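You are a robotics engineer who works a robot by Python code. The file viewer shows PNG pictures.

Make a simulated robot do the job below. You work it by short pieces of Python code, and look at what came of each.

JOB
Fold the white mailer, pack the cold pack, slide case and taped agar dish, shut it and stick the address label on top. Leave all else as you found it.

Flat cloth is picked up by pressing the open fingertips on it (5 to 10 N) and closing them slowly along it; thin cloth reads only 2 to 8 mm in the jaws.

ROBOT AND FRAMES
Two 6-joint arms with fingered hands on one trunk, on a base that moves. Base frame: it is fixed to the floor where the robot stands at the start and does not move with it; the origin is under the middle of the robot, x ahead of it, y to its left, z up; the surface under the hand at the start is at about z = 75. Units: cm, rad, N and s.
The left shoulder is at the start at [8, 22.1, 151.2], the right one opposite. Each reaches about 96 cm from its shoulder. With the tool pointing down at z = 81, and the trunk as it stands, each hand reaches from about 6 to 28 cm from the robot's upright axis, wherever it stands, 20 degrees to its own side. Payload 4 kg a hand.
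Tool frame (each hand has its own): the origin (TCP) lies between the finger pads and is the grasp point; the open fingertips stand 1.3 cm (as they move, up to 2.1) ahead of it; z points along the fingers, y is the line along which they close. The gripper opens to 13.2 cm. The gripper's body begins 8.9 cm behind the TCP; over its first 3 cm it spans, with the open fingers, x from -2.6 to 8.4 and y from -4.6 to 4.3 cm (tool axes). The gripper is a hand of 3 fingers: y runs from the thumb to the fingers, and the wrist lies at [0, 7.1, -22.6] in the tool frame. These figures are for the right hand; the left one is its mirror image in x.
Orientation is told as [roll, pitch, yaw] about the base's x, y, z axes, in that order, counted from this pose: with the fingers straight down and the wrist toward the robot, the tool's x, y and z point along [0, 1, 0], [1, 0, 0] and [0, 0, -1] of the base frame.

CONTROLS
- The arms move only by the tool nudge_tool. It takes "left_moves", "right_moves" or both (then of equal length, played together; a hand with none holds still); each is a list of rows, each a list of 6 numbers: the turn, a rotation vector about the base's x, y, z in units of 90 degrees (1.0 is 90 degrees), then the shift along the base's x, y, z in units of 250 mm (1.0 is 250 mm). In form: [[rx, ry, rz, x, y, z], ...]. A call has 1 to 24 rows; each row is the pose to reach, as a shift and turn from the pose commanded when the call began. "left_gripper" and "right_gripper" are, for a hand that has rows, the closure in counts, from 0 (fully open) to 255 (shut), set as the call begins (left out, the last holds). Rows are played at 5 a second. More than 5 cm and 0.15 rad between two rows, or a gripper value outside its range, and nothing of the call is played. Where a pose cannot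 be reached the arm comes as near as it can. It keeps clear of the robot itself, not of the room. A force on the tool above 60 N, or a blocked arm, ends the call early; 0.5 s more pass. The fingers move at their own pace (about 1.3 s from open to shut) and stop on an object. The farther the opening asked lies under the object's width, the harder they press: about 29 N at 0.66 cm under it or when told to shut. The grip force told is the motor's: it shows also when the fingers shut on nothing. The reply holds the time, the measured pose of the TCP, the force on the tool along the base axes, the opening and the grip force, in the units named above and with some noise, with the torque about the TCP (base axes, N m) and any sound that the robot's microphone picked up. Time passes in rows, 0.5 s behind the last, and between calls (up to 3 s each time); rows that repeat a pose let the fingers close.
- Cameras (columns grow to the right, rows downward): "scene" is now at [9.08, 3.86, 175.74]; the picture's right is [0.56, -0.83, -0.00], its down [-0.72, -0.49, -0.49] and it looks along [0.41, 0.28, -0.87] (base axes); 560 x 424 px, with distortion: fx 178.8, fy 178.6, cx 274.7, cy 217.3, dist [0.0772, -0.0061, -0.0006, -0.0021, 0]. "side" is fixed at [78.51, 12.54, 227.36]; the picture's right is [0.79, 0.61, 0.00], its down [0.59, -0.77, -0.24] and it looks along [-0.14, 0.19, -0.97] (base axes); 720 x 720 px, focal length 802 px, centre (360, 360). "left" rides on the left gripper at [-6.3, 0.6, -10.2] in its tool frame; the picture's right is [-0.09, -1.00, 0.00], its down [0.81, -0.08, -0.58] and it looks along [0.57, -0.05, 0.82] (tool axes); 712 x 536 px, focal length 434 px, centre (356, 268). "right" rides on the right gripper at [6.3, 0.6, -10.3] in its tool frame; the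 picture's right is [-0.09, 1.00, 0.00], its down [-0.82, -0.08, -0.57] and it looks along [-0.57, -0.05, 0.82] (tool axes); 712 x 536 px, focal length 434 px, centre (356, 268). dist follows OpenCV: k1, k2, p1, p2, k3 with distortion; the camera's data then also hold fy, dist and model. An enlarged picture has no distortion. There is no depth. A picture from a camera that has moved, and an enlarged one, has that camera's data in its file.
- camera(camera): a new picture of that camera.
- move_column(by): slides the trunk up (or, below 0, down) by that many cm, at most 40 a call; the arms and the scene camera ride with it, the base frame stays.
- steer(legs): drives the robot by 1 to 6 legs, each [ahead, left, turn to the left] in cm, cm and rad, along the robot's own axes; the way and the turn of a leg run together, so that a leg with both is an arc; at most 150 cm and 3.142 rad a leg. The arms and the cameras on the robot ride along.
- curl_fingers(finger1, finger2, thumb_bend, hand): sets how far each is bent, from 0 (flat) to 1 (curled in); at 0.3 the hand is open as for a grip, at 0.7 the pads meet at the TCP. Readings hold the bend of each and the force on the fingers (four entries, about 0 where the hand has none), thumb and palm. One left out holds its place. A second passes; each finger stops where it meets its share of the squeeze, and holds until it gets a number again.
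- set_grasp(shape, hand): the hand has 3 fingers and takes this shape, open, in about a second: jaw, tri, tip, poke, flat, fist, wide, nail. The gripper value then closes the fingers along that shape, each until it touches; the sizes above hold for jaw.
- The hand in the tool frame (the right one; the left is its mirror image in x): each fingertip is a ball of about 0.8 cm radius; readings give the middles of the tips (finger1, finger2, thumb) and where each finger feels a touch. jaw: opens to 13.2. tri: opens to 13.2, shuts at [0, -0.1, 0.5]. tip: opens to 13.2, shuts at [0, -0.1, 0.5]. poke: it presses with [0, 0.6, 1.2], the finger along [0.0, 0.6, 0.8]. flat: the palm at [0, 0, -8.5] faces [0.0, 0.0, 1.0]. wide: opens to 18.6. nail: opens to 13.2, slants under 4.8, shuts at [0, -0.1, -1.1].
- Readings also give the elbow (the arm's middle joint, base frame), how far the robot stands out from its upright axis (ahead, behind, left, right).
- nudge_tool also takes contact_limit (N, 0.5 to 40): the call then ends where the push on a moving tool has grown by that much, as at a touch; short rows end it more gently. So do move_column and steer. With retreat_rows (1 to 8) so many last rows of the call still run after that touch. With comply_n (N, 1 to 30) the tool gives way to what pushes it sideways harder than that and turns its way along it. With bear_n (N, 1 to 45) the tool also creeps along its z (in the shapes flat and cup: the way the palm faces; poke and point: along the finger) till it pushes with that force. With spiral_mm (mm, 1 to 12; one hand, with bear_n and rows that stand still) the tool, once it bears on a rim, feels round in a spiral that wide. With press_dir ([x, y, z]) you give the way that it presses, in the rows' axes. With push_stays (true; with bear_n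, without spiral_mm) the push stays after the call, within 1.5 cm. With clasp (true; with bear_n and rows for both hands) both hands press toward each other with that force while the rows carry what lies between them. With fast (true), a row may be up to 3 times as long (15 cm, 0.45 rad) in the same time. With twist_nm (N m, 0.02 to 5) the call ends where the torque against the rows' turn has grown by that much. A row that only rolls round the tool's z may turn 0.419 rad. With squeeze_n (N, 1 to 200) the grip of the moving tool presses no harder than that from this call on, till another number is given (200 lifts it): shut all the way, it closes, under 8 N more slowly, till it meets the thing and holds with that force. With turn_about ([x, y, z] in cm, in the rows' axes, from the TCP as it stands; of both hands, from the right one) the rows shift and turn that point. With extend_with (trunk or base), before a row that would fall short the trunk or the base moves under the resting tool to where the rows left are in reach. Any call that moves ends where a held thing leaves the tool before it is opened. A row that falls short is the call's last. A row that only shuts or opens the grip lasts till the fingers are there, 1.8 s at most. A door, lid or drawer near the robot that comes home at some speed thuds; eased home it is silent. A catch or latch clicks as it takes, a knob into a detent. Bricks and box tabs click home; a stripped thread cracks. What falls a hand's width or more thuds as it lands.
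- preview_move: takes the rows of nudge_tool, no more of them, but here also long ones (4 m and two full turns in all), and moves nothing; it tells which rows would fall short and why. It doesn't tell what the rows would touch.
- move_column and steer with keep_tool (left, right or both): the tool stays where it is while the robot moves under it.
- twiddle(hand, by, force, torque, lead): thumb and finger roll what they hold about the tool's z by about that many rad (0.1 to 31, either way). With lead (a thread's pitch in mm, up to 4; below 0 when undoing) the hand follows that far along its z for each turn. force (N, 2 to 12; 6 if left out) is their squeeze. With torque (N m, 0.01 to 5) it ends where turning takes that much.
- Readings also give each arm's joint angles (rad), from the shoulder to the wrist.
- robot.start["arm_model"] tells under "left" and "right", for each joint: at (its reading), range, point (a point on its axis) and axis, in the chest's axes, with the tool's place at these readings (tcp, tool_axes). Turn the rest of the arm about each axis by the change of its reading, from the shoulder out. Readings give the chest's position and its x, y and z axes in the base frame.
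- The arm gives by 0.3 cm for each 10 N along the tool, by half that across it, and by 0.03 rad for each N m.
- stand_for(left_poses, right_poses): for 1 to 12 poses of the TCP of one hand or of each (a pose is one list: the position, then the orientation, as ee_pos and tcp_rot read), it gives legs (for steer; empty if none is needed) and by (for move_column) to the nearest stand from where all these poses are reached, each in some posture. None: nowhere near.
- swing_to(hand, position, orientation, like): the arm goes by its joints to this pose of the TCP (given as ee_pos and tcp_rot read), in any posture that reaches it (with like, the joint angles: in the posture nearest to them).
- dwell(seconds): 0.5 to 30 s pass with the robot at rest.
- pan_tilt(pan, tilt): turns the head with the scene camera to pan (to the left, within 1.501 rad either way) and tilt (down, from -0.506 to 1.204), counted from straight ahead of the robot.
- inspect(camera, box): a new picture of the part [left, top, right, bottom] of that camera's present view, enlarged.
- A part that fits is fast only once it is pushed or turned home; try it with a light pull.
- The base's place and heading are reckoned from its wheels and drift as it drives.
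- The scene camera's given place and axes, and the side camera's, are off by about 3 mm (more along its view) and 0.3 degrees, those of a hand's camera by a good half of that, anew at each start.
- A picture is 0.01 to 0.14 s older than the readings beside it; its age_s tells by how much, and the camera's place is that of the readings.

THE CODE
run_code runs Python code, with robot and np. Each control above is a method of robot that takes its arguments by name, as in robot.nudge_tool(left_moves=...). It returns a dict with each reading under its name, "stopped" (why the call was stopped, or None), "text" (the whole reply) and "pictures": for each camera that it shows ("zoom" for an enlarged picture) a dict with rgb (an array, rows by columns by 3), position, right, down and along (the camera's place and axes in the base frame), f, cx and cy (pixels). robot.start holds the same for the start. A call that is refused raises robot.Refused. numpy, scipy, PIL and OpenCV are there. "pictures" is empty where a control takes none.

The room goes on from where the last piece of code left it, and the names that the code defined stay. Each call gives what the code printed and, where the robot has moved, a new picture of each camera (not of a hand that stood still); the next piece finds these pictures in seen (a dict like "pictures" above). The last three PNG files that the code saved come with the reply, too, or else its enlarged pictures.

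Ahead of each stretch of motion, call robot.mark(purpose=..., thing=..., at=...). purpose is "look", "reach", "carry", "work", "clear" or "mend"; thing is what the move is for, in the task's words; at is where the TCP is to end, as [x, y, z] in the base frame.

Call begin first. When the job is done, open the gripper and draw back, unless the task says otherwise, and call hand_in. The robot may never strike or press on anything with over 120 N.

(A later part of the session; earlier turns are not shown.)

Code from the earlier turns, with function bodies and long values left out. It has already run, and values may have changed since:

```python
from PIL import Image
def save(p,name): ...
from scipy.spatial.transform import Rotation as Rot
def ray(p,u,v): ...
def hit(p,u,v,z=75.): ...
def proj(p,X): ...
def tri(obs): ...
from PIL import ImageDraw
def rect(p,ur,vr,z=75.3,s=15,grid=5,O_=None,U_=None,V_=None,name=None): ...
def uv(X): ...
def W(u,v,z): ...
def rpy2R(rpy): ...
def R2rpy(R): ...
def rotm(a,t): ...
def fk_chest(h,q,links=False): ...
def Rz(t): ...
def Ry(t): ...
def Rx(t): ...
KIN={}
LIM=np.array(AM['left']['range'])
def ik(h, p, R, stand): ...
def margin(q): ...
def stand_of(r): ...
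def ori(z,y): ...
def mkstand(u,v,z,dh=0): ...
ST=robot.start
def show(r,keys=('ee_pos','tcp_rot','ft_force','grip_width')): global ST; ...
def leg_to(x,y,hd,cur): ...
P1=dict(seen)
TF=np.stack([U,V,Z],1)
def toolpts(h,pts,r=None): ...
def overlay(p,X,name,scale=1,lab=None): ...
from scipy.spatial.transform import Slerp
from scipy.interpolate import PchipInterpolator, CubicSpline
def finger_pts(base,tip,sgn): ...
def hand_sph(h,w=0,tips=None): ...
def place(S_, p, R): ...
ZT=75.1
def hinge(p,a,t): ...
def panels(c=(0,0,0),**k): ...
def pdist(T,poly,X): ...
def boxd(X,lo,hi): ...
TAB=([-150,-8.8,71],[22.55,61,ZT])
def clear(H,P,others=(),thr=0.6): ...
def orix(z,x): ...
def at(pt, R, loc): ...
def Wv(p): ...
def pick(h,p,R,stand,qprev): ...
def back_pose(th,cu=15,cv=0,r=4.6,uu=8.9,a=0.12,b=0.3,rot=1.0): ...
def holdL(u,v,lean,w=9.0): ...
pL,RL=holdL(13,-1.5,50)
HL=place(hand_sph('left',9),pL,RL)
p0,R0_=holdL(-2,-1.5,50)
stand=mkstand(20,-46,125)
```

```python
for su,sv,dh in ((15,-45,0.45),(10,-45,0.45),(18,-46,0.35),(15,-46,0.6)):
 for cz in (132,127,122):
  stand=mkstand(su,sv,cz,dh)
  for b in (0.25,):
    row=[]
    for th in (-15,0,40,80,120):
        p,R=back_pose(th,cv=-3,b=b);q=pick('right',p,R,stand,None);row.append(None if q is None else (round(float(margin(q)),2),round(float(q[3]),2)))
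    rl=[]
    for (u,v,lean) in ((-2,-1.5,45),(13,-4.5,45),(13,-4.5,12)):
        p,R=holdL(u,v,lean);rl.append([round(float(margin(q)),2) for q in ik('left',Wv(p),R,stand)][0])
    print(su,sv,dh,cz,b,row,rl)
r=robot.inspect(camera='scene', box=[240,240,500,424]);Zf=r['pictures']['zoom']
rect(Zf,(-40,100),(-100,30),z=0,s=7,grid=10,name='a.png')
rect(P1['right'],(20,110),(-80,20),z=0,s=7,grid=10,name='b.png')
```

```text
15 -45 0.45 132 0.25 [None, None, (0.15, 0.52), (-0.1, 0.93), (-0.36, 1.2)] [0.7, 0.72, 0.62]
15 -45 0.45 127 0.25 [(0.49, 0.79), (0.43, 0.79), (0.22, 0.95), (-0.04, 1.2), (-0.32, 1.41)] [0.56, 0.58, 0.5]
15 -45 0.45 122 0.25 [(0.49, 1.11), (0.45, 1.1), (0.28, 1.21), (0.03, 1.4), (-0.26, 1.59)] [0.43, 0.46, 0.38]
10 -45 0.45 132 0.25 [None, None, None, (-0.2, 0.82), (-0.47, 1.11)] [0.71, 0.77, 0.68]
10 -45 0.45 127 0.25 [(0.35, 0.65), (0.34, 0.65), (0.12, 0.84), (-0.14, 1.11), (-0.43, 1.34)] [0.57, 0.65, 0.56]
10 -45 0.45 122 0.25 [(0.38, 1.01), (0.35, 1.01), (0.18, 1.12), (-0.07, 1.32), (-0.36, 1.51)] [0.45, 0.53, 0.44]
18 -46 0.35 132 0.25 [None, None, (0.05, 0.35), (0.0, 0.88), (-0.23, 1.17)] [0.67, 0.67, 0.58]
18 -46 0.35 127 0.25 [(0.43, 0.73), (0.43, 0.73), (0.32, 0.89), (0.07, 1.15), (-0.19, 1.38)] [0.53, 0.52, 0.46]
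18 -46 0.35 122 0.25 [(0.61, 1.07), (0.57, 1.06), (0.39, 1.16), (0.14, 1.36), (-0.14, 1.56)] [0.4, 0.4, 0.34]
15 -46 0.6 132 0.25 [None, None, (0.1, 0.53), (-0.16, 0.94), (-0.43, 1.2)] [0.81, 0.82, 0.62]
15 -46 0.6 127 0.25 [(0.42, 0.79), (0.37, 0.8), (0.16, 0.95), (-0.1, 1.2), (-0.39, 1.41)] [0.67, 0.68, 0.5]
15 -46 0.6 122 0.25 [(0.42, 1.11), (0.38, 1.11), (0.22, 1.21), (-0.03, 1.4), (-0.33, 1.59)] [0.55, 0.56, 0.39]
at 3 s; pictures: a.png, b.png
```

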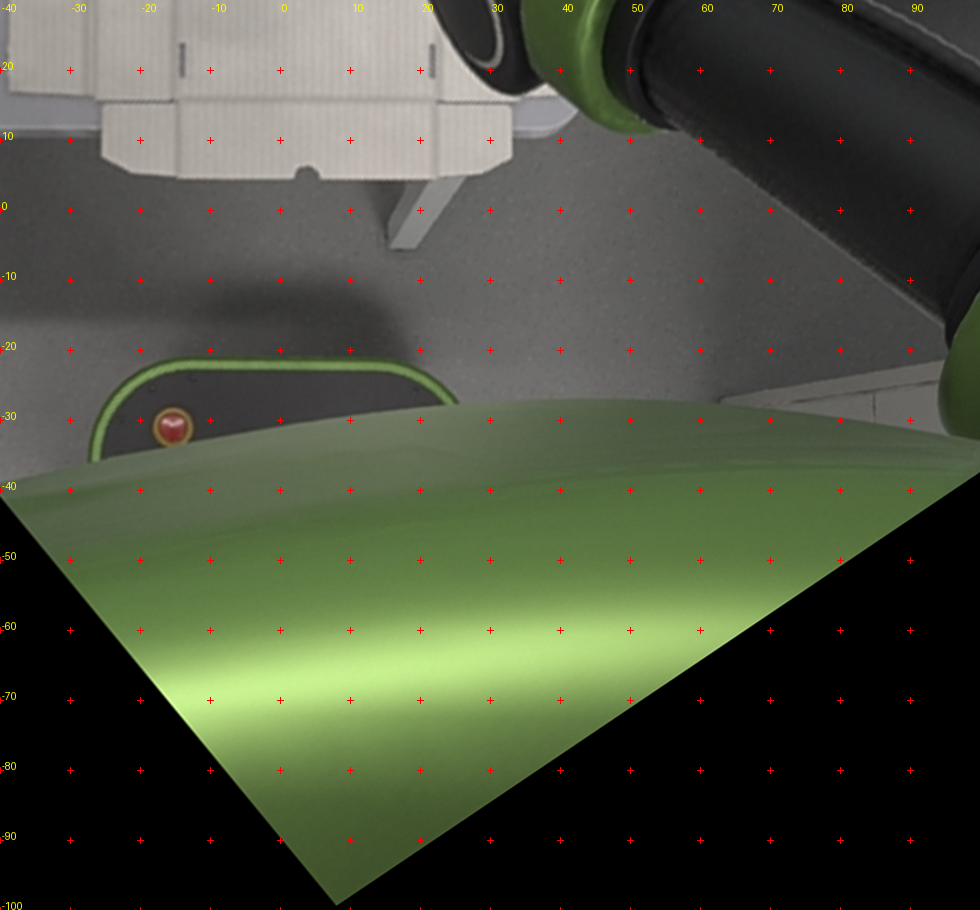

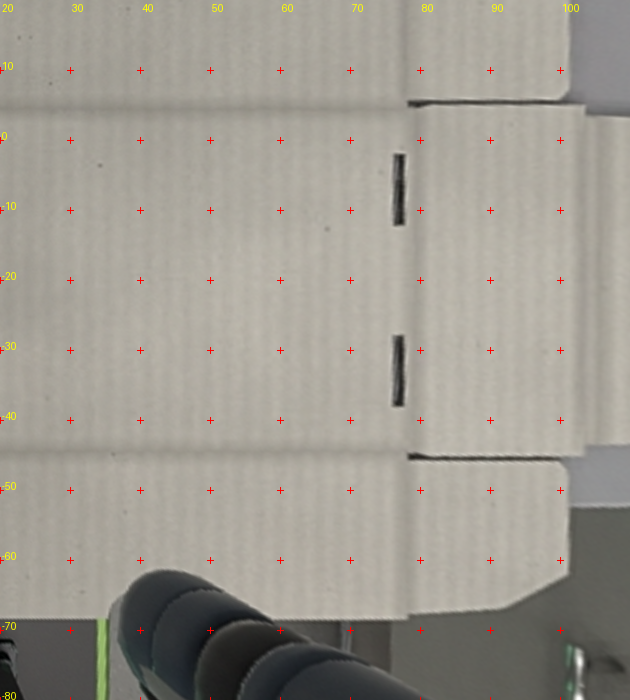

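```python
from scipy.optimize import least_squares
import time
def ik_soft(h,p,R,stand,br):
    k=KIN[h];sg=k['sg'];C=Rz(stand[2]);c0=np.array([stand[0],stand[1],stand[3]])
    pc=C.T@(np.array(p)-c0);Rc=C.T@R
    w=pc+Rc@k['wt']-k['S']
    a1=np.arctan2(w[1],w[0]);d=np.hypot(w[0],w[1]);D=np.linalg.norm(w)
    l1=np.hypot(k['E'][0],k['E'][2]);l2=np.hypot(k['F'][0],k['F'][2])
    e1=np.arctan2(k['E'][0],-k['E'][2]);e2=np.arctan2(k['F'][0],-k['F'][2])
    b=np.arccos(np.clip((D*D-l1*l1-l2*l2)/(2*l1*l2),-1,0.99));q4=b+e1-e2
    q2=np.arctan2(d,-w[2])-np.arctan2(l2*np.sin(b),l1+l2*np.cos(b))-e1
    R3=Rz(a1)@Ry(-(q2+q4));M=R3.T@Rc@k['RT'].T
    bb=np.arccos(np.clip(M[2,2],-1,1));a=np.arctan2(M[1,2],M[0,2]);c=np.arctan2(M[2,1],-M[2,0])
    wrap=lambda x:(x+np.pi)%(2*np.pi)-np.pi
    if br: a,bb,c=wrap(a+np.pi),-bb,wrap(c+np.pi)
    el=C@(k['S']+Rz(a1)@Ry(-q2)@k['E'])+c0
    return np.array([sg*a1,q2,0,q4,sg*a,-bb,sg*c]),D,el
def pack(P):
    n=len(P);Ts=np.array([v[0] for v in P.values()]);pol=np.zeros((n,6,2))
    for i,(T,pl) in enumerate(P.values()):
        pl=np.array(pl);
        if np.cross(pl[1]-pl[0],pl[2]-pl[1])<0: pl=pl[::-1]
        while len(pl)<6: pl=np.vstack([pl,(pl[-1]+pl[0])/2])
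        pol[i]=pl
    return Ts,pol,np.roll(pol,-1,1)-pol
def pdall(pk,X):
    Ts,pol,e=pk
    Y=np.einsum('nsj,njk->nsk',X[None]-Ts[:,None,:3,3],Ts[:,:3,:3])
    d=Y[:,:,None,:2]-pol[:,None];t=np.clip((d*e[:,None]).sum(-1)/(e*e).sum(-1)[:,None],0,1)
    dm=np.linalg.norm(d-t[...,None]*e[:,None],axis=-1).min(-1)
    ins=((e[:,None,:,0]*d[...,1]-e[:,None,:,1]*d[...,0])>=0).all(-1)
    return (np.hypot(np.where(ins,0,dm),Y[:,:,2])-0.1).min(0)
EXTRA=[([36,18,0],[70,52,71.5]),([-80,-3,75],[-33,18,101]),([-200,61,0],[100,70,200])]
def arm_sph(h,p,R,stand):
    q,D,el=ik_soft(h,Wv(p),R,stand,0);wr=np.array(p)+TF.T@R@np.array([0,7.1,-22.6]);el=uv(el)
    return np.array([wr+(el-wr)*t for t in (0.2,0.4,0.6,0.8,1.0)]),np.array([4.3,3.8,4.8,5.5,6.5])
def full(h,S_,p,R,stand):
    nm,X,rad=place(S_,p,R);A,ra=arm_sph(h,p,R,stand);return nm+['arm']*5,np.vstack([X,A]),np.r_[rad,ra]
def plan(h,S_,loc,wps,stand,R0s,br,smooth=1.0,cmax=1.0,slope=0.1,jm=0.2,Rfix=None,nfev=25,pref=None):
    # wps: list of (point uvz, panels, [other hands]); returns list of (p,R), cost
    L=np.array([s[1] for s in S_]);rad=np.array([s[2] for s in S_]);loc=np.array(loc,float)
    want=np.minimum(cmax,slope*np.maximum(np.linalg.norm(L-loc,axis=1)-1.0,0))
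    want=np.r_[want,[2]*5];pks=[pack(w[1]) for w in wps];N=len(wps)
    R0s=[R0s]*N if np.ndim(R0s)==2 else R0s
    getR=lambda x,i:Rot.from_rotvec(x[3*i:3*i+3]).as_matrix()@R0s[i]
    ns=len(want)
    def one(i,R):
        Rt=TF.T@R;p=np.array(wps[i][0])-Rt@loc;X=L@Rt.T+p
        q,D,el=ik_soft(h,Wv(p),R,stand,br);wr=p+Rt@np.array([0,7.1,-22.6]);el=uv(el)
        X=np.vstack([X,wr+np.outer([0.2,0.4,0.6,0.8,1.0],el-wr)]);ra=np.r_[rad,4.3,3.8,4.8,5.5,6.5]
        d=np.minimum(pdall(pks[i],X),boxd(X,*TAB))
        for lo,hi in EXTRA: d=np.minimum(d,boxd(X,lo,hi)-1)
        for H2 in wps[i][2]: d=np.minimum(d,(np.linalg.norm(X[:,None]-H2[1][None],axis=2)-H2[2][None]).min(1)-0.8)
        ii=[0,1,3,4,5,6];m=np.minimum(q[ii]-LIM[ii,0],LIM[ii,1]-q[ii])
        return np.r_[np.maximum(want-(d-ra),0)*2,np.maximum(jm-m,0)*12,max(D-70,0)*1.5,max(0.3-abs(q[5]),0)*6]
    nr=ns+8
    def res(x):
        Rs=[getR(x,i) for i in range(N)];out=[one(i,Rs[i]) for i in range(N)]
        for i in range(N-1): out.append(smooth*Rot.from_matrix(Rs[i+1]@Rs[i].T).as_rotvec())
        out.append((3 if Rfix is not None else 0)*Rot.from_matrix(Rs[0]@(Rfix if Rfix is not None else Rs[0]).T).as_rotvec())
        return np.concatenate(out)
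    sp=np.zeros((N*nr+3*N,3*N))
    for i in range(N): sp[i*nr:(i+1)*nr,3*i:3*i+3]=1
    for i in range(N-1): sp[N*nr+3*i:N*nr+3*i+3,3*i:3*i+6]=1
    sp[-3:,:3]=1
    o=least_squares(res,np.zeros(3*N),jac_sparsity=sp,max_nfev=nfev,diff_step=None)
    Rs=[getR(o.x,i) for i in range(N)]
    return [(at(wps[i][0],Rs[i],loc),Rs[i]) for i in range(N)],o.cost
def report(h,S_,poses,wps,stand,br,thr=0.4):
    for (p,R),w in zip(poses,wps):
        q,D,_=ik_soft(h,Wv(p),R,stand,br);Rt=TF.T@R
        print(p,'z',Rt[:,2],'y',Rt[:,1],'q',q[[0,1,3,4,5,6]],'D%.0f'%D,clear(full(h,S_,p,R,stand),w[1],w[2],thr))
def ballpt(P,name,a,b,side=-1,off=0.9):
    T=P[name][0];return (T@np.array([a,b,side*off,1]))[:3]
stand=mkstand(16,-44,125,0.15)
c=(15,-3,0)
pL,RL=holdL(13,-4.5,45);HLf=full('left',hand_sph('left',9),pL,RL,stand);print(ik_soft('left',Wv(pL),RL,stand,0))
SR=hand_sph('right')
wps=[]
for th in (-12,0,25,50,75,100,120):
    P=panels(c,back=th);wps.append((ballpt(P,'back',9.0 if th<60 else 8.3,11.5),panels(c,back=max(th,0)),[HLf]))
t0=time.time()
R0s=[back_pose(th,b=0.3+th/200)[1] for th in (-12,0,25,50,75,100,120)]
poses,cost=plan('right',SR,[-1.2,0.8,0.5],wps,stand,R0s,0);print(cost,time.time()-t0);report('right',SR,poses,wps,stand,0)
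```

```text
(array([-0.79, -0.38,  0.  ,  2.2 ,  0.2 , -0.9 ,  1.83]), np.float64(39.45516787024958), array([ 29.42, -29.  ,  88.76]))
0.5137086625794093 1.6205463409423828
[24.18  9.25 72.22] z [-0.97 -0.22  0.09] y [ 0.2  -0.97 -0.16] q [ 0.41  0.31  0.7   1.84 -1.48  2.48] D70 {'f1tip-table': 0.4, 'thtip-table': 0.3}
[24.16  9.57 73.22] z [-0.97 -0.21  0.11] y [ 0.19 -0.96 -0.19] q [ 0.4   0.3   0.73  1.87 -1.48  2.48] D70 {'f2-back': 0.2, 'f2tip-back': 0.0, 'f2-eBR': 0.3, 'f1tip-table': 0.3, 'thtip-table': 0.3}
[24.09  9.74 75.63] z [-0.96 -0.27  0.07] y [ 0.22 -0.88 -0.42] q [ 0.39  0.34  0.72  1.93 -1.61  2.31] D70 {'f2-back': 0.1, 'f2tip-back': 0.0, 'f2-eBR': 0.1, 'f1tip-table': 0.2}
[23.9   8.99 78.15] z [-0.88 -0.41 -0.23] y [ 0.44 -0.56 -0.7 ] q [ 0.36  0.35  0.94  1.8  -1.79  2.13] D67 {'f2-back': 0.1, 'f2tip-back': 0.0, 'f2-eBR': 0.1}
[23.05  7.29 79.89] z [-0.78 -0.37 -0.5 ] y [ 0.61 -0.29 -0.74] q [ 0.32  0.26  1.31  1.67 -1.84  2.07] D62 {'f2-back': 0.0, 'f2tip-back': -0.0, 'f2-eBR': 0.0}
[22.9   5.12 80.64] z [-0.58 -0.21 -0.79] y [ 0.82 -0.12 -0.56] q [ 0.26  0.13  1.72  1.39 -1.83  2.06] D53 {'f2-back': 0.0, 'f2tip-back': -0.0, 'f2-eBR': 0.0}
[22.9   3.37 80.51] z [-0.55 -0.11 -0.83] y [ 0.83 -0.06 -0.55] q [ 0.26  0.04  1.86  1.35 -1.81  1.98] D49 {'f2-back': 0.0, 'f2tip-back': -0.0, 'f2-eBR': 0.1}
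at 3 s; pictures: none, as the robot has not moved
```

```python
def cur(h,r=None):
    r=ST if r is None else r
    return uv(r[h+'_ee_pos']),rpy2R(r[h+'_tcp_rot'])
def fkw(h,q,stand):
    T,RT=fk_chest(h,q);C=Rz(stand[2]);u_,_,vt=np.linalg.svd(RT)
    return uv(C@T+np.array([stand[0],stand[1],stand[3]])),C@(u_@vt)
def dense(keys,n=200):
    # smooth curve through key poses
    ps=np.array([k[0] for k in keys]);Rs=Rot.from_matrix([k[1] for k in keys])
    d=[max(np.linalg.norm(ps[i+1]-ps[i])/4.0,(Rs[i+1]*Rs[i].inv()).magnitude()/0.13,1e-3) for i in range(len(keys)-1)]
    t=np.r_[0,np.cumsum(d)];tt=np.linspace(0,t[-1],n)
    return list(zip(PchipInterpolator(t,ps)(tt),Slerp(t,Rs)(np.clip(tt,0,t[-1])).as_matrix()))
def jpath(h,p1,R1,stand,br=0,lift=0,start=None,n=120):
    p0,R0=cur(h) if start is None else start
    q0=ik_soft(h,Wv(p0),R0,stand,br)[0];q1=ik_soft(h,Wv(p1),R1,stand,br)[0]
    a=fkw(h,q0,stand);b=fkw(h,q1,stand);out=[]
    ea=Rot.from_matrix(R0@a[1].T).as_rotvec();eb=Rot.from_matrix(R1@b[1].T).as_rotvec()
    for t in np.linspace(0,1,n):
        p,R=fkw(h,q0+(q1-q0)*t,stand)
        out.append((p+(p0-a[0])*(1-t)+(np.array(p1)-b[0])*t+np.array([0,0,lift*np.sin(np.pi*t)]),Rot.from_rotvec(ea*(1-t)+eb*t).as_matrix()@R))
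    return out
def plen(path,step,rstep):
    d=[max(np.linalg.norm(path[i+1][0]-path[i][0])/step,np.linalg.norm(Rot.from_matrix(path[i+1][1]@path[i][1].T).as_rotvec())/rstep,1e-9) for i in range(len(path)-1)]
    return np.r_[0,np.cumsum(d)]
def sample(path,step,rstep,n):
    s=plen(path,step,rstep);w=np.ones(n)
    if n>=4: w[0]=w[-1]=0.55
    tt=np.clip(np.cumsum(w)/w.sum()*s[-1],0,s[-1])
    ps=np.array([k[0] for k in path]);sl=Slerp(s,Rot.from_matrix([k[1] for k in path]))
    return [(np.array([np.interp(t,s,ps[:,j]) for j in range(3)]),sl(t).as_matrix()) for t in tt]
def rows_of(seq,ref):
    return [list(map(float,np.r_[Rot.from_matrix(R@ref[1].T).as_rotvec()/(np.pi/2),TF@(p-ref[0])/25])) for p,R in seq]
def prep(paths,step=4.2,rstep=0.14,nmin=1):
    n=max(nmin,max(int(np.ceil(plen(p,step,rstep)[-1])) for p in paths.values()))
    if n>=3: n+=1
    return {h:sample(p,step,rstep,n) for h,p in paths.items()},n
CMD={}
def run(paths,step=4.2,rstep=0.14,grip={},hold=0,dry=False,nmin=1,**kw):
    seq,n=prep(paths,step,rstep,nmin)
    for h in seq: seq[h]+= [seq[h][-1]]*hold
    n+=hold;ref={h:paths[h][0] for h in paths};i=0;k=int(np.ceil(n/24));m=int(np.ceil(n/k))
    if dry:
        print('rows',n)
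        if n<=24: print(robot.preview_move(**{h+'_moves':rows_of(seq[h],ref[h]) for h in seq})['text'][-600:])
        return seq
    while i<n:
        a={h+'_moves':rows_of(seq[h][i:i+m],ref[h]) for h in seq}
        if i==0:
            for h,g in grip.items(): a[h+'_gripper']=int(g)
        r=robot.nudge_tool(**a,**kw);show(r)
        if r['stopped']:
            for h in seq: CMD.pop(h,None)
            break
        ref={h:seq[h][min(i+m,n)-1] for h in seq};CMD.update(ref);i+=m
    return r
def chk(paths,stand,P,shapes,others=[],thr=1.0,br={'left':0,'right':0},**kw):
    seq,n=prep(paths,**kw);worst={};mm={h:9 for h in seq};qs={h:[] for h in seq}
    for i in range(n):
        Hs={h:full(h,shapes[h],*seq[h][i],stand) for h in seq}
        for h in seq:
            q,D,_=ik_soft(h,Wv(seq[h][i][0]),seq[h][i][1],stand,br[h]);mm[h]=min(mm[h],margin(q));qs[h].append(q)
            for k_,v in clear(Hs[h],P,[Hs[g] for g in Hs if g!=h]+list(others),thr).items():
                k_=h[0]+':'+k_
                if v<worst.get(k_,(9,))[0]: worst[k_]=(v,i)
    print('n',n,'margin',{h:round(float(mm[h]),2) for h in mm},'maxdq',{h:round(float(np.abs(np.diff(qs[h],axis=0)).max()),2) for h in mm if n>1},worst)
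def cnt(w): return int(round(255*(1-w/13.2)))
def mark(purpose,thing,p): robot.mark(purpose=purpose,thing=thing,at=[float(x) for x in Wv(p)])
# approach, checked in the present stand's terms
STAND=mkstand(16,-44,125,0.15)
print(leg_to(STAND[0],STAND[1],STAND[2],ST['robot x, y, heading']))
s0=stand_of(ST)
def rebase(p,R,sa,sb):
    C=Rz(sb[2]-sa[2]);return uv(C@(Wv(p)-np.array([sa[0],sa[1],sa[3]]))+np.array([sb[0],sb[1],sb[3]])),C@R
pLh,RLh=holdL(-4,-1.5,45,7);pLh=pLh+[0,0,4]
pRh=np.array([29,9,86.]);RRh=ori((-0.9,-0.2,-0.35),(0.3,-0.95,0))
for h,(p,R) in (('left',(pLh,RLh)),('right',(pRh,RRh))): print(ik_soft(h,Wv(p),R,STAND,0))
paths={'left':jpath('left',*rebase(pLh,RLh,STAND,s0),s0),'right':jpath('right',*rebase(pRh,RRh,STAND,s0),s0)}
chk(paths,s0,panels(),{'left':hand_sph('left',13),'right':hand_sph('right',13)},thr=3)
seq=run(paths,dry=True)
for a,b in zip(seq['left'],seq['right']): print(a[0],b[0])
```

```text
[1.0440369984696658, -16.43495384752763, 0.15244732123320437]
(array([-0.04, -0.4 ,  0.  ,  2.34,  0.72, -1.34,  1.18]), np.float64(35.169878926160045), array([ 33.07, -35.83,  89.01]))
(array([ 0.49,  0.12,  0.  ,  1.71,  1.28, -1.48, -3.1 ]), np.float64(52.72053884069891), array([ 84.12, -46.05,  88.31]))
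n 30 margin {'left': 0.21, 'right': -0.1} maxdq {'left': 0.05, 'right': 0.13} {'l:cam-other': (1.2, 8), 'r:f1-other': (1.4, 8), 'r:f1tip-other': (1.2, 8)}
rows 30
[-22.34  26.    97.89] [-8.59  7.35 92.87]
[-22.05  25.6   97.52] [-8.95  8.36 92.99]
[-21.76  25.14  97.2 ] [-9.22  9.34 93.36]
[-21.47  24.62  96.93] [-9.37 10.29 93.95]
[-21.19  24.04  96.72] [-9.38 11.17 94.77]
[-20.91  23.41  96.57] [-9.23 11.99 95.77]
[-20.64  22.73  96.47] [-8.91 12.7  96.92]
[-20.37  22.    96.42] [-8.42 13.3  98.21]
[-20.1   21.22  96.42] [-7.75 13.77 99.58]
[-19.83  20.39  96.48] [ -6.92  14.1  101.01]
[-19.57  19.52  96.59] [ -5.92  14.28 102.46]
[-19.3   18.61  96.74] [ -4.78  14.3  103.89]
[-19.04  17.66  96.95] [ -3.52  14.16 105.27]
[-18.77  16.67  97.21] [ -2.16  13.88 106.58]
[-18.51  15.65  97.52] [ -0.72  13.45 107.79]
[-18.24  14.59  97.88] [  0.77  12.9  108.88]
[-17.96  13.51  98.29] [  2.3   12.25 109.84]
[-17.69  12.39  98.75] [  3.85  11.51 110.65]
[-17.41  11.25  99.26] [  5.39  10.71 111.32]
[-17.12  10.09  99.81] [  6.91   9.88 111.84]
[-16.83   8.91 100.42] [  8.4    9.03 112.22]
[-16.53   7.71 101.08] [  9.86   8.21 112.47]
[-16.23   6.49 101.78] [ 11.29   7.42 112.6 ]
[-15.91   5.27 102.53] [ 12.68   6.69 112.64]
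[-15.6    4.03 103.34] [ 14.03   6.04 112.61]
[-15.28   2.8  104.17] [ 15.36   5.48 112.52]
[-14.95   1.59 105.04] [ 16.67   5.01 112.4 ]
[-14.63   0.4  105.93] [ 17.97   4.64 112.28]
[-14.31  -0.77 106.85] [ 19.28   4.37 112.18]
[-14.13  -1.41 107.36] [ 20.     4.26 112.14]
at 3 s; pictures: none, as the robot has not moved
```

```python
mark('reach','white mailer',(1,11,93))
r=robot.steer(legs=[leg_to(STAND[0],STAND[1],STAND[2],ST['robot x, y, heading'])]);show(r)
P2={k:robot.camera(camera=k)['pictures'][k] for k in ('right','left','scene','side')}
rect(P2['right'],(-8,28),(-16,30),s=22,grid=2,z=75.3,name='a.png')
```

```text
t 5.3 stopped: None | base [53.55, -45.02, 1.01] chest [54.29, -44.91, 151.13]
  left uvz [-16.51  24.29  98.07] z [-0.07  0.47 -0.88] y [-0.13  0.87  0.48] F [ 0.15  0.13 -0.2 ] w 13.18 g 0.1 ff [0.0, 0.0, 0.0, 0.1, 0.1, 0.0]
  right uvz [ 0.61  7.29 92.97] z [ 0. -0. -1.] y [-0.15  0.99 -0.  ] F [ 1.04 -0.29 -0.4 ] w 13.19 g 0.1 ff [0.1, 0.1, 0.0, 0.0, 0.1, 0.0]
at 5 s; pictures: scene, right, left, side, a.png
```

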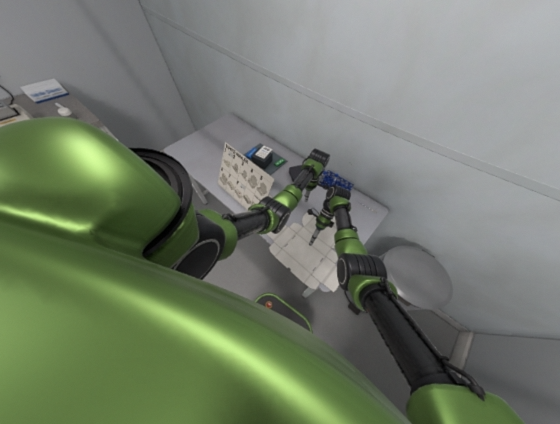

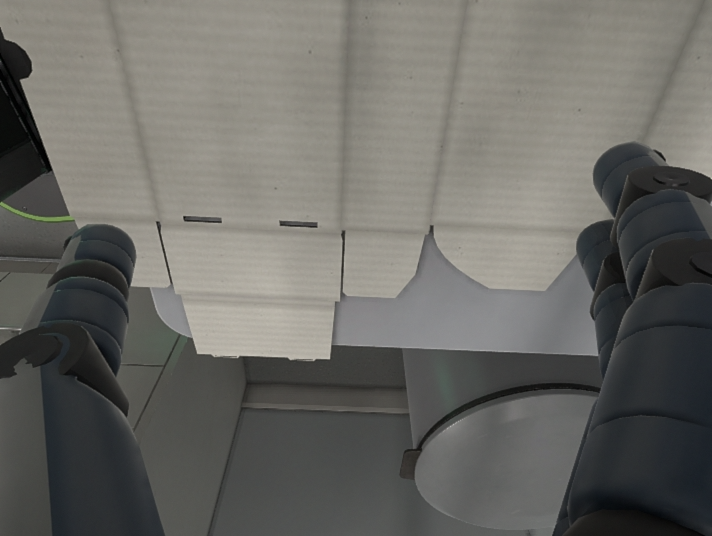

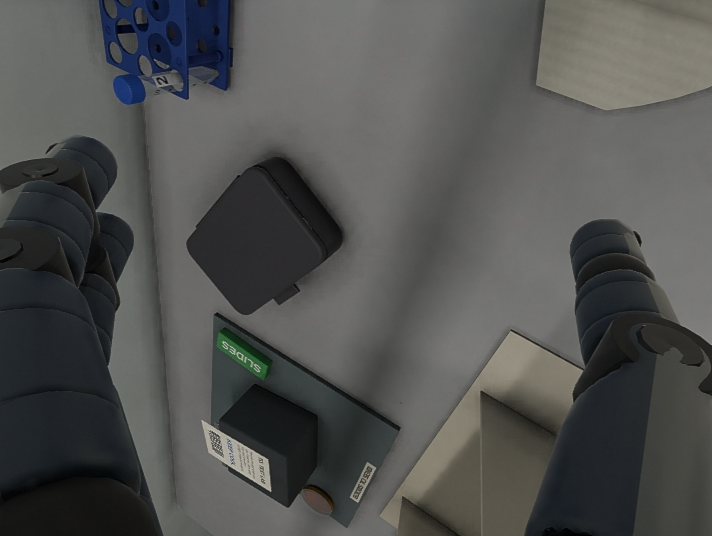

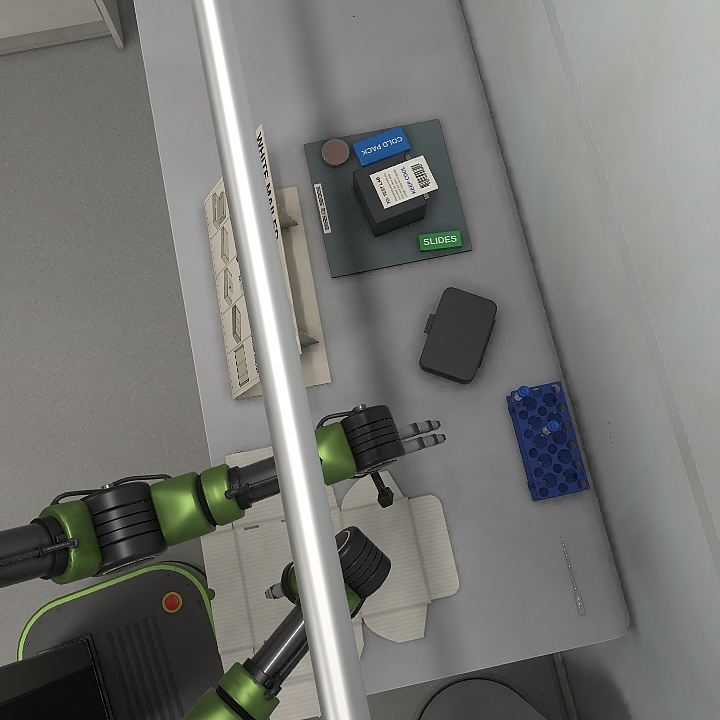

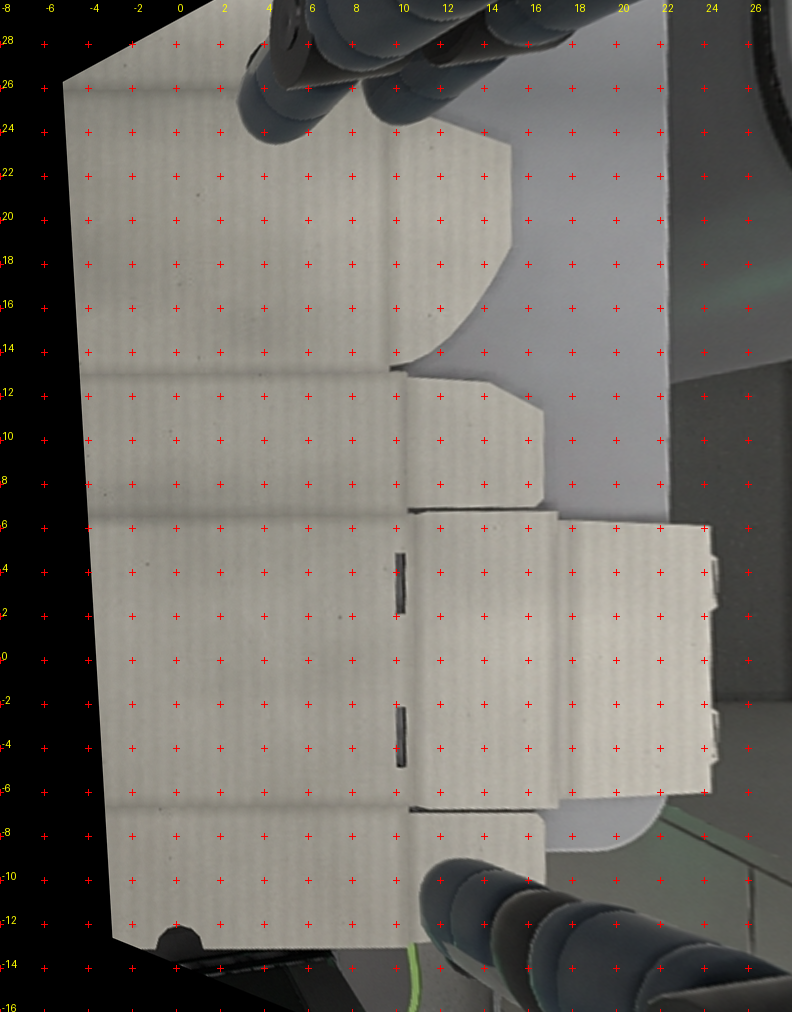

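```python
G_L=robot.inspect(camera='left', box=[180,300,420,536])['pictures']['zoom']
G_S=robot.inspect(camera='scene', box=[232,132,296,184])['pictures']['zoom']
G_D=robot.inspect(camera='side', box=[295,110,485,300])['pictures']['zoom']
TAB=([-150,-8.7,71],[22.45,61,ZT])
s0=stand_of(ST);STAND=(s0[0],s0[1],s0[2],125.)
dz=s0[3]-125
RRh=ori((-0.93,-0.25,-0.25),(0.3,-0.8,-0.5));pRh=np.array([30,10,85.])
paths={'left':jpath('left',pLh+[0,0,dz],RLh,s0),'right':jpath('right',pRh+[0,0,dz],RRh,s0)}
print(ik_soft('right',Wv(pRh),RRh,STAND,0))
chk(paths,s0,panels(),{'left':hand_sph('left',10),'right':hand_sph('right',6)},thr=3)
seq=run(paths,dry=True)
print(robot.preview_move(**{h+'_moves':rows_of(seq[h][1::2],paths[h][0]) for h in seq})['text'])
save(G_L,'a.png');save(G_S,'b.png')
```

```text
(array([ 0.51,  0.21,  0.  ,  1.4 ,  1.7 , -1.6 ,  2.62]), np.float64(59.70983576404115), array([ 87.45, -44.71,  89.24]))
n 22 margin {'left': 0.21, 'right': 0.03} maxdq {'left': 0.07, 'right': 0.11} {}
rows 22
every row is in reach
left fingertips at the last pose, as now bent (base frame): [[61.6, 5.8, 108.8], [60.3, 4.6, 107.1], [72.2, -4.5, 106.4]]
right fingertips at the last pose, as now bent (base frame): [[97.9, -18.6, 106.5], [96.9, -19.5, 108.4], [101.2, -6.7, 114.8]]
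every row is in reach
left fingertips at the last pose, as now bent (base frame): [[61.6, 5.8, 108.8], [60.3, 4.6, 107.1], [72.2, -4.5, 106.4]]
right fingertips at the last pose, as now bent (base frame): [[97.9, -18.6, 106.5], [96.9, -19.5, 108.4], [101.2, -6.7, 114.8]]
at 5 s; pictures: scene, side, a.png, b.png
```

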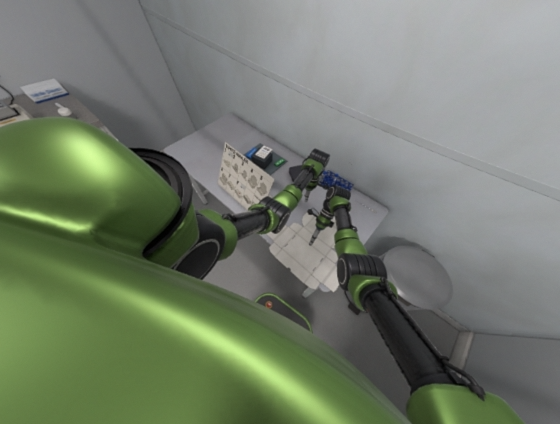

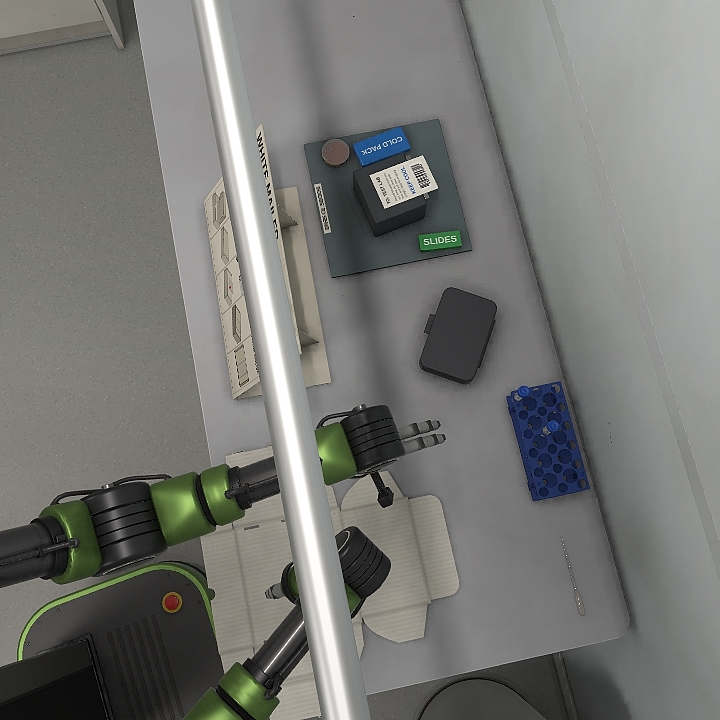

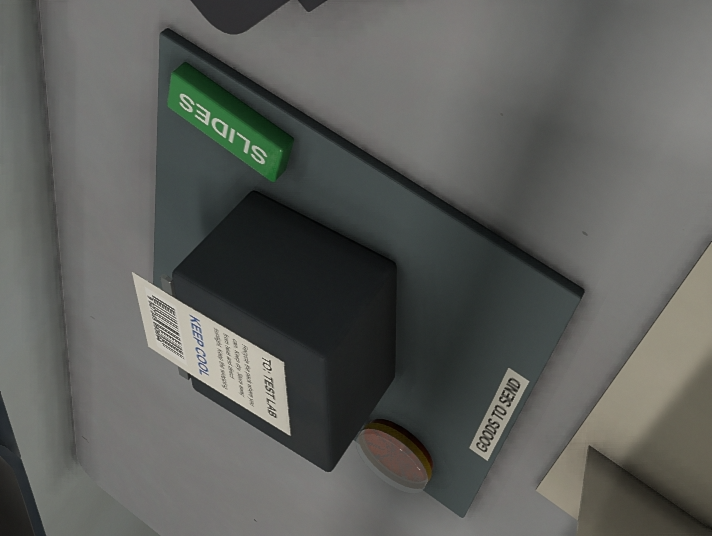

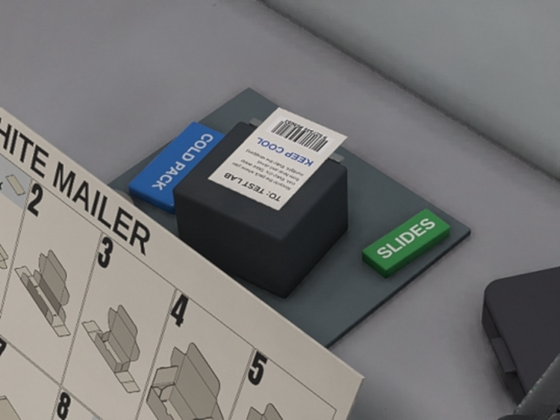

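```python
mark('reach','white mailer',pLh)
r=run(paths,grip={'left':cnt(7),'right':255})
print(r['left_fingertips'],r['right_fingertips'],r['left_joint angles'],r['right_joint angles'])
if not r['stopped'] and np.linalg.norm(cur('left')[0]-pLh-[0,0,dz])<1 and np.linalg.norm(cur('right')[0]-pRh-[0,0,dz])<1:
    r=robot.move_column(by=-float(dz));show(r)
```

```text
t 11.0 stopped: None | base [53.54, -45.01, 1.01] chest [53.97, -45.03, 151.19]
  left uvz [ -3.9   -1.76 107.47] z [-0.08  0.71 -0.7 ] y [-0.99 -0.    0.11] F [0.3  0.26 0.4 ] w 6.92 g 0.0 ff [0.0, 0.0, 0.1, 0.0, 0.0, 0.0]
  right uvz [ 30.1    9.92 111.19] z [-0.93 -0.25 -0.25] y [ 0.35 -0.8  -0.49] F [-0.68  0.34  0.8 ] w 0.01 g 29.0 ff [0.0, 0.0, 0.0, 0.0, 0.1, 0.0]
  >> left joints allow a turn about the tool's z of: [1.222, -1.047]
  >> right joints allow a turn about the tool's z of: [0.349, -0.698]
[[-1.15, 4.34, 0.44], [1.15, 4.34, 0.49], [-0.03, -4.42, 0.44]] [[1.14, 0.2, 0.33], [-1.2, 0.19, 0.32], [0.02, 0.14, -0.04]] [-0.049, -0.405, 0.0, 2.351, 0.702, -1.344, 1.192] [0.524, 0.216, 0.0, 1.412, 1.698, -1.611, 2.627]
t 14.8 stopped: None | base [53.54, -45.01, 1.01] chest [53.88, -45.15, 125.16]
  left uvz [-3.84 -1.96 81.42] z [-0.08  0.71 -0.7 ] y [-0.99 -0.    0.11] F [-0.72 -0.09  0.  ] w 6.92 g 0.1 ff [0.1, 0.0, 0.0, 0.0, 0.0, 0.1]
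  right uvz [29.92  9.84 85.28] z [-0.93 -0.25 -0.25] y [ 0.35 -0.8  -0.5 ] F [-0.63  0.12  0.3 ] w 0.01 g 29.4 ff [0.1, 0.0, 0.0, 0.0, 0.0, 0.0]
at 15 s; pictures: scene, right, left, side
```

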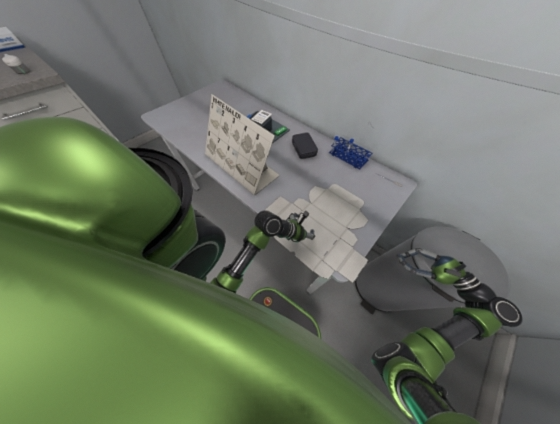

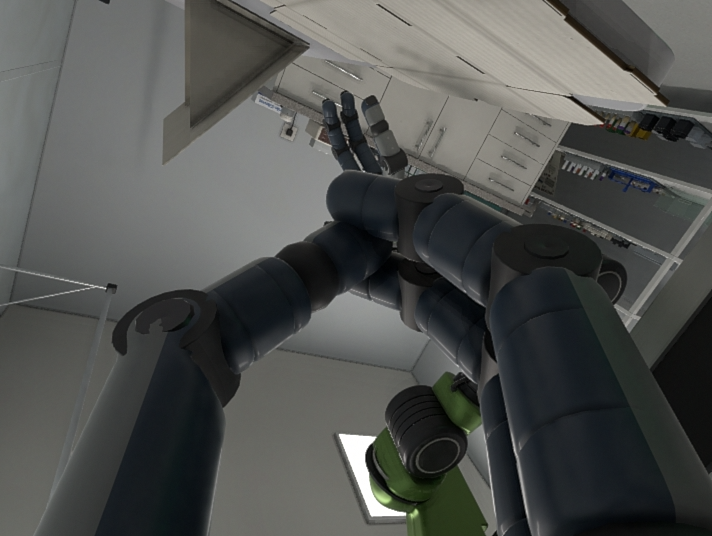

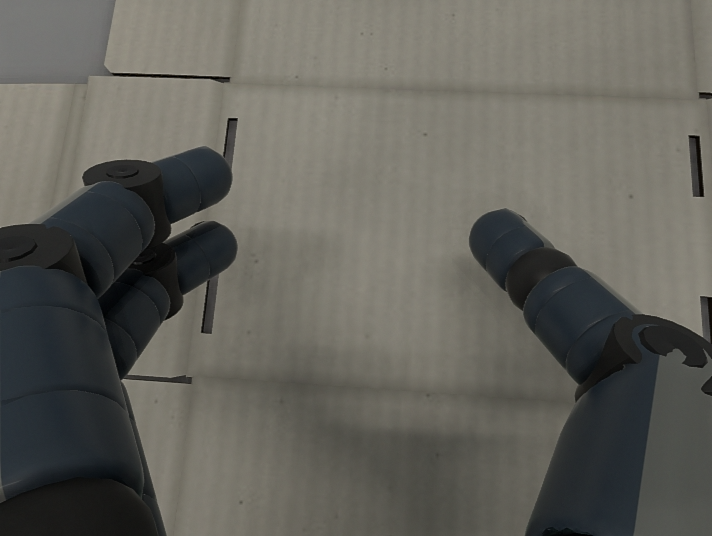

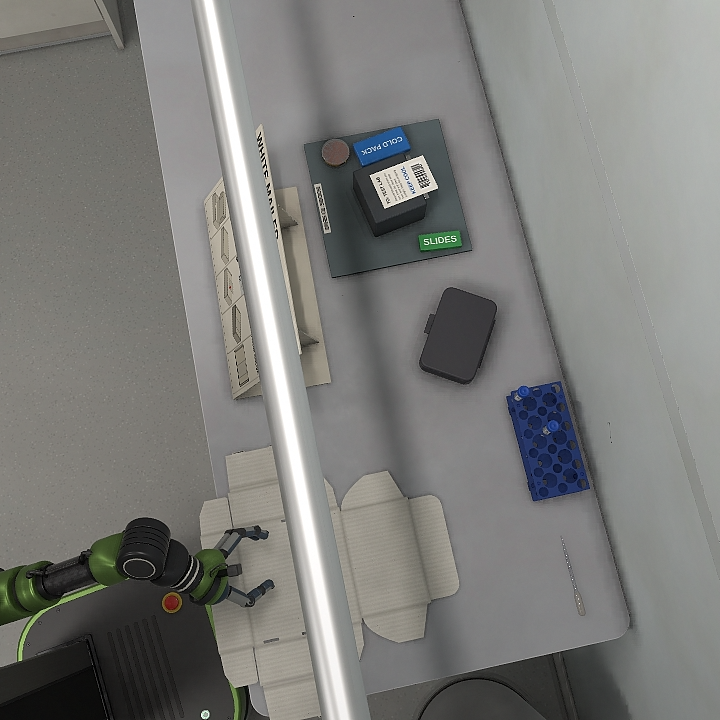

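```python
r=robot.inspect(camera='scene', box=[190,88,290,200]);Zs=r['pictures']['zoom']
Image.fromarray(Zs['rgb']).resize((Zs['rgb'].shape[1]*2,Zs['rgb'].shape[0]*2),Image.LANCZOS).save('a.png')
r=robot.inspect(camera='scene', box=[392,235,492,310]);Zh=r['pictures']['zoom']
def circles(p,H,name,scale=2):
    I=Image.fromarray(np.asarray(p['rgb']).astype(np.uint8)); I=I.resize((int(I.width*scale),int(I.height*scale)),Image.LANCZOS); d=ImageDraw.Draw(I)
    Xw=np.array([Wv(x) for x in H[1]]);q=proj(p,Xw)*scale;dep=(Xw-p['position'])@p['along']
    for (x,y),r_,dd in zip(q,H[2],dep):
        rr=r_*p['f']/dd*scale;d.ellipse([x-rr,y-rr,x+rr,y+rr],outline=(255,0,0))
    I.save(name)
circles(Zh,place(hand_sph('right',tips=ST['right_fingertips']),*cur('right')),'b.png')
rect(seen['left'],(-18,16),(-12,14),s=28,grid=2,z=75.3,name='c.png')
```

```text
at 15 s; pictures: a.png, b.png, c.png
```

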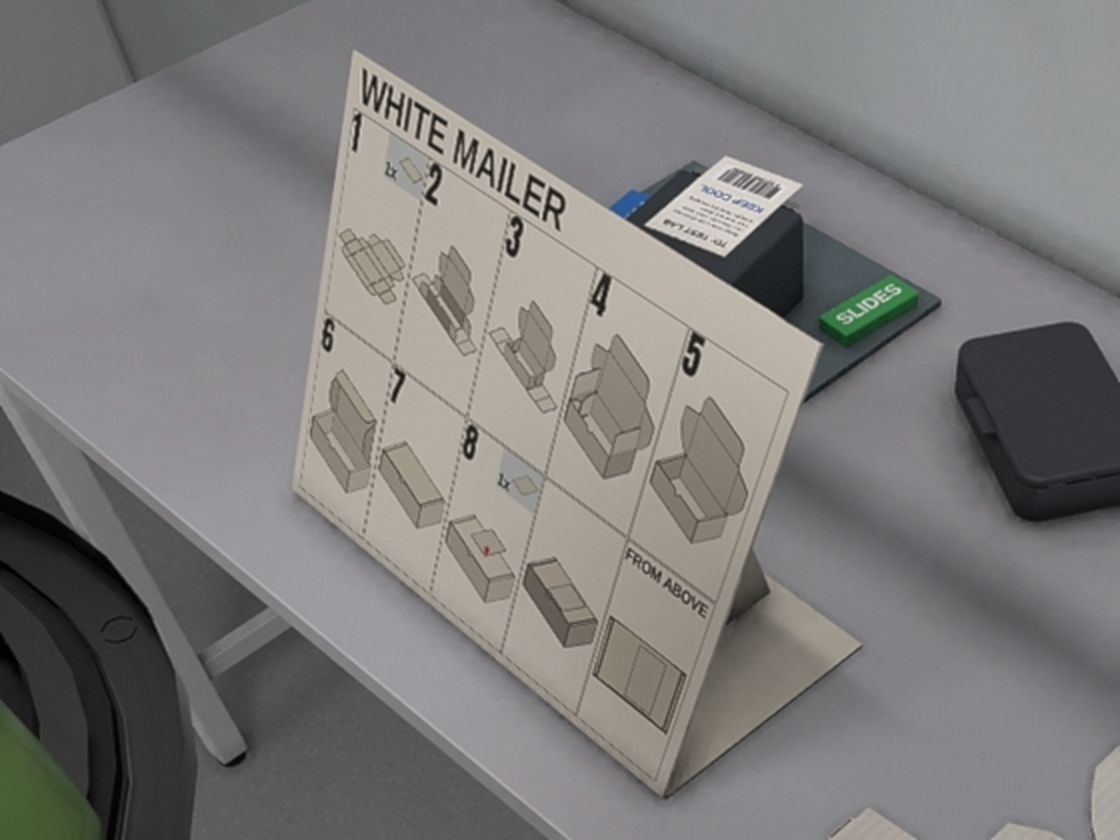

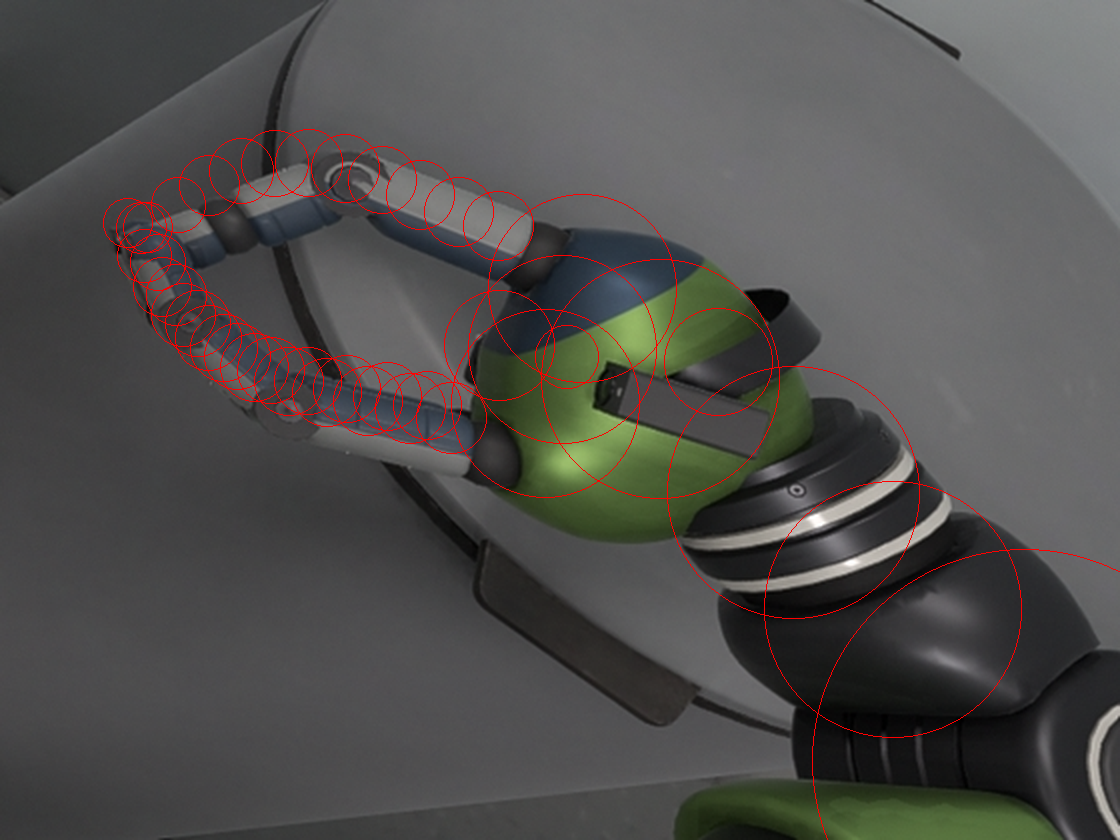

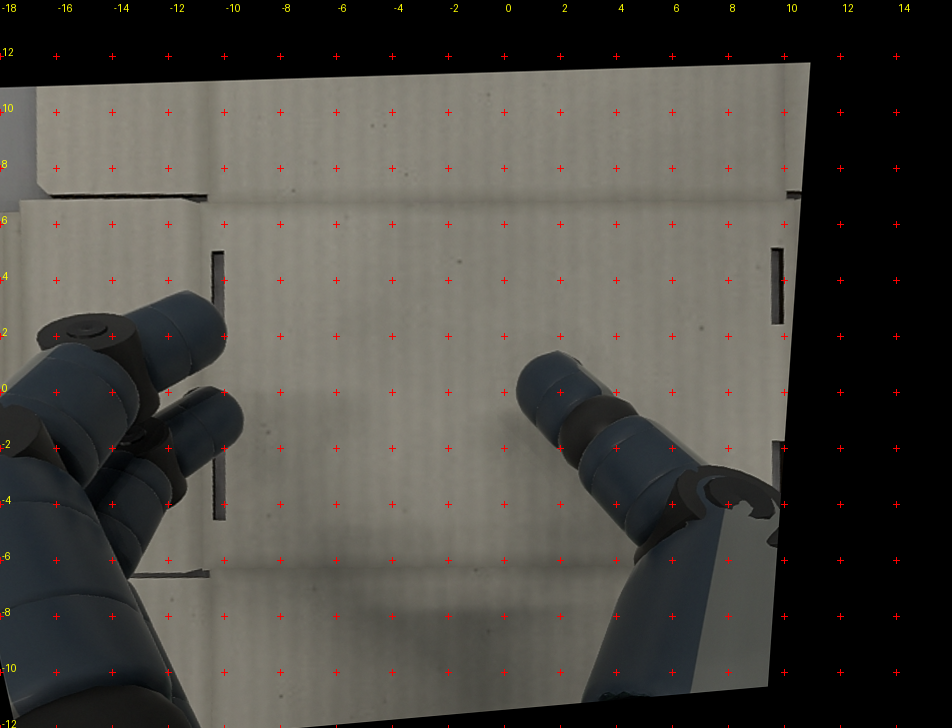

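```python
pT=np.array(ST['right_ee_pos']);RT=rpy2R(ST['right_tcp_rot'])
def bp(px,xl):
    o,d=ray(Zh,(px[0]-8)/2,(px[1]-20)/2);o=RT.T@(o-pT);d=RT.T@d;return o+d*(xl-o[0])/d[0]
for n,px,xl in (('tb',(540,255),0),('tk',(350,183),0),('td',(230,228),0),('fb',(495,458),-1.2),('fk',(288,410),-1.2),('fd',(192,320),-1.2),('ft',(140,258),-1.2),('palmA',(620,230),0),('palmB',(620,543),0),('ring',(810,330),0),('fl',(800,490),-3)): print(n,bp(px,xl))
```

```text
tb [ 0.   -3.03 -9.22]
tk [ 0.   -3.55 -4.31]
td [ 0.   -1.14 -1.74]
fb [-1.2   3.15 -9.33]
fk [-1.2   3.7  -4.29]
fd [-1.2   1.95 -1.3 ]
ft [-1.2   0.58  0.47]
palmA [  0.    -4.4  -10.81]
palmB [  0.     4.47 -12.96]
ring [  0.    -3.09 -15.48]
fl [ -3.     1.28 -15.24]
at 15 s; pictures: none, as the robot has not moved
```

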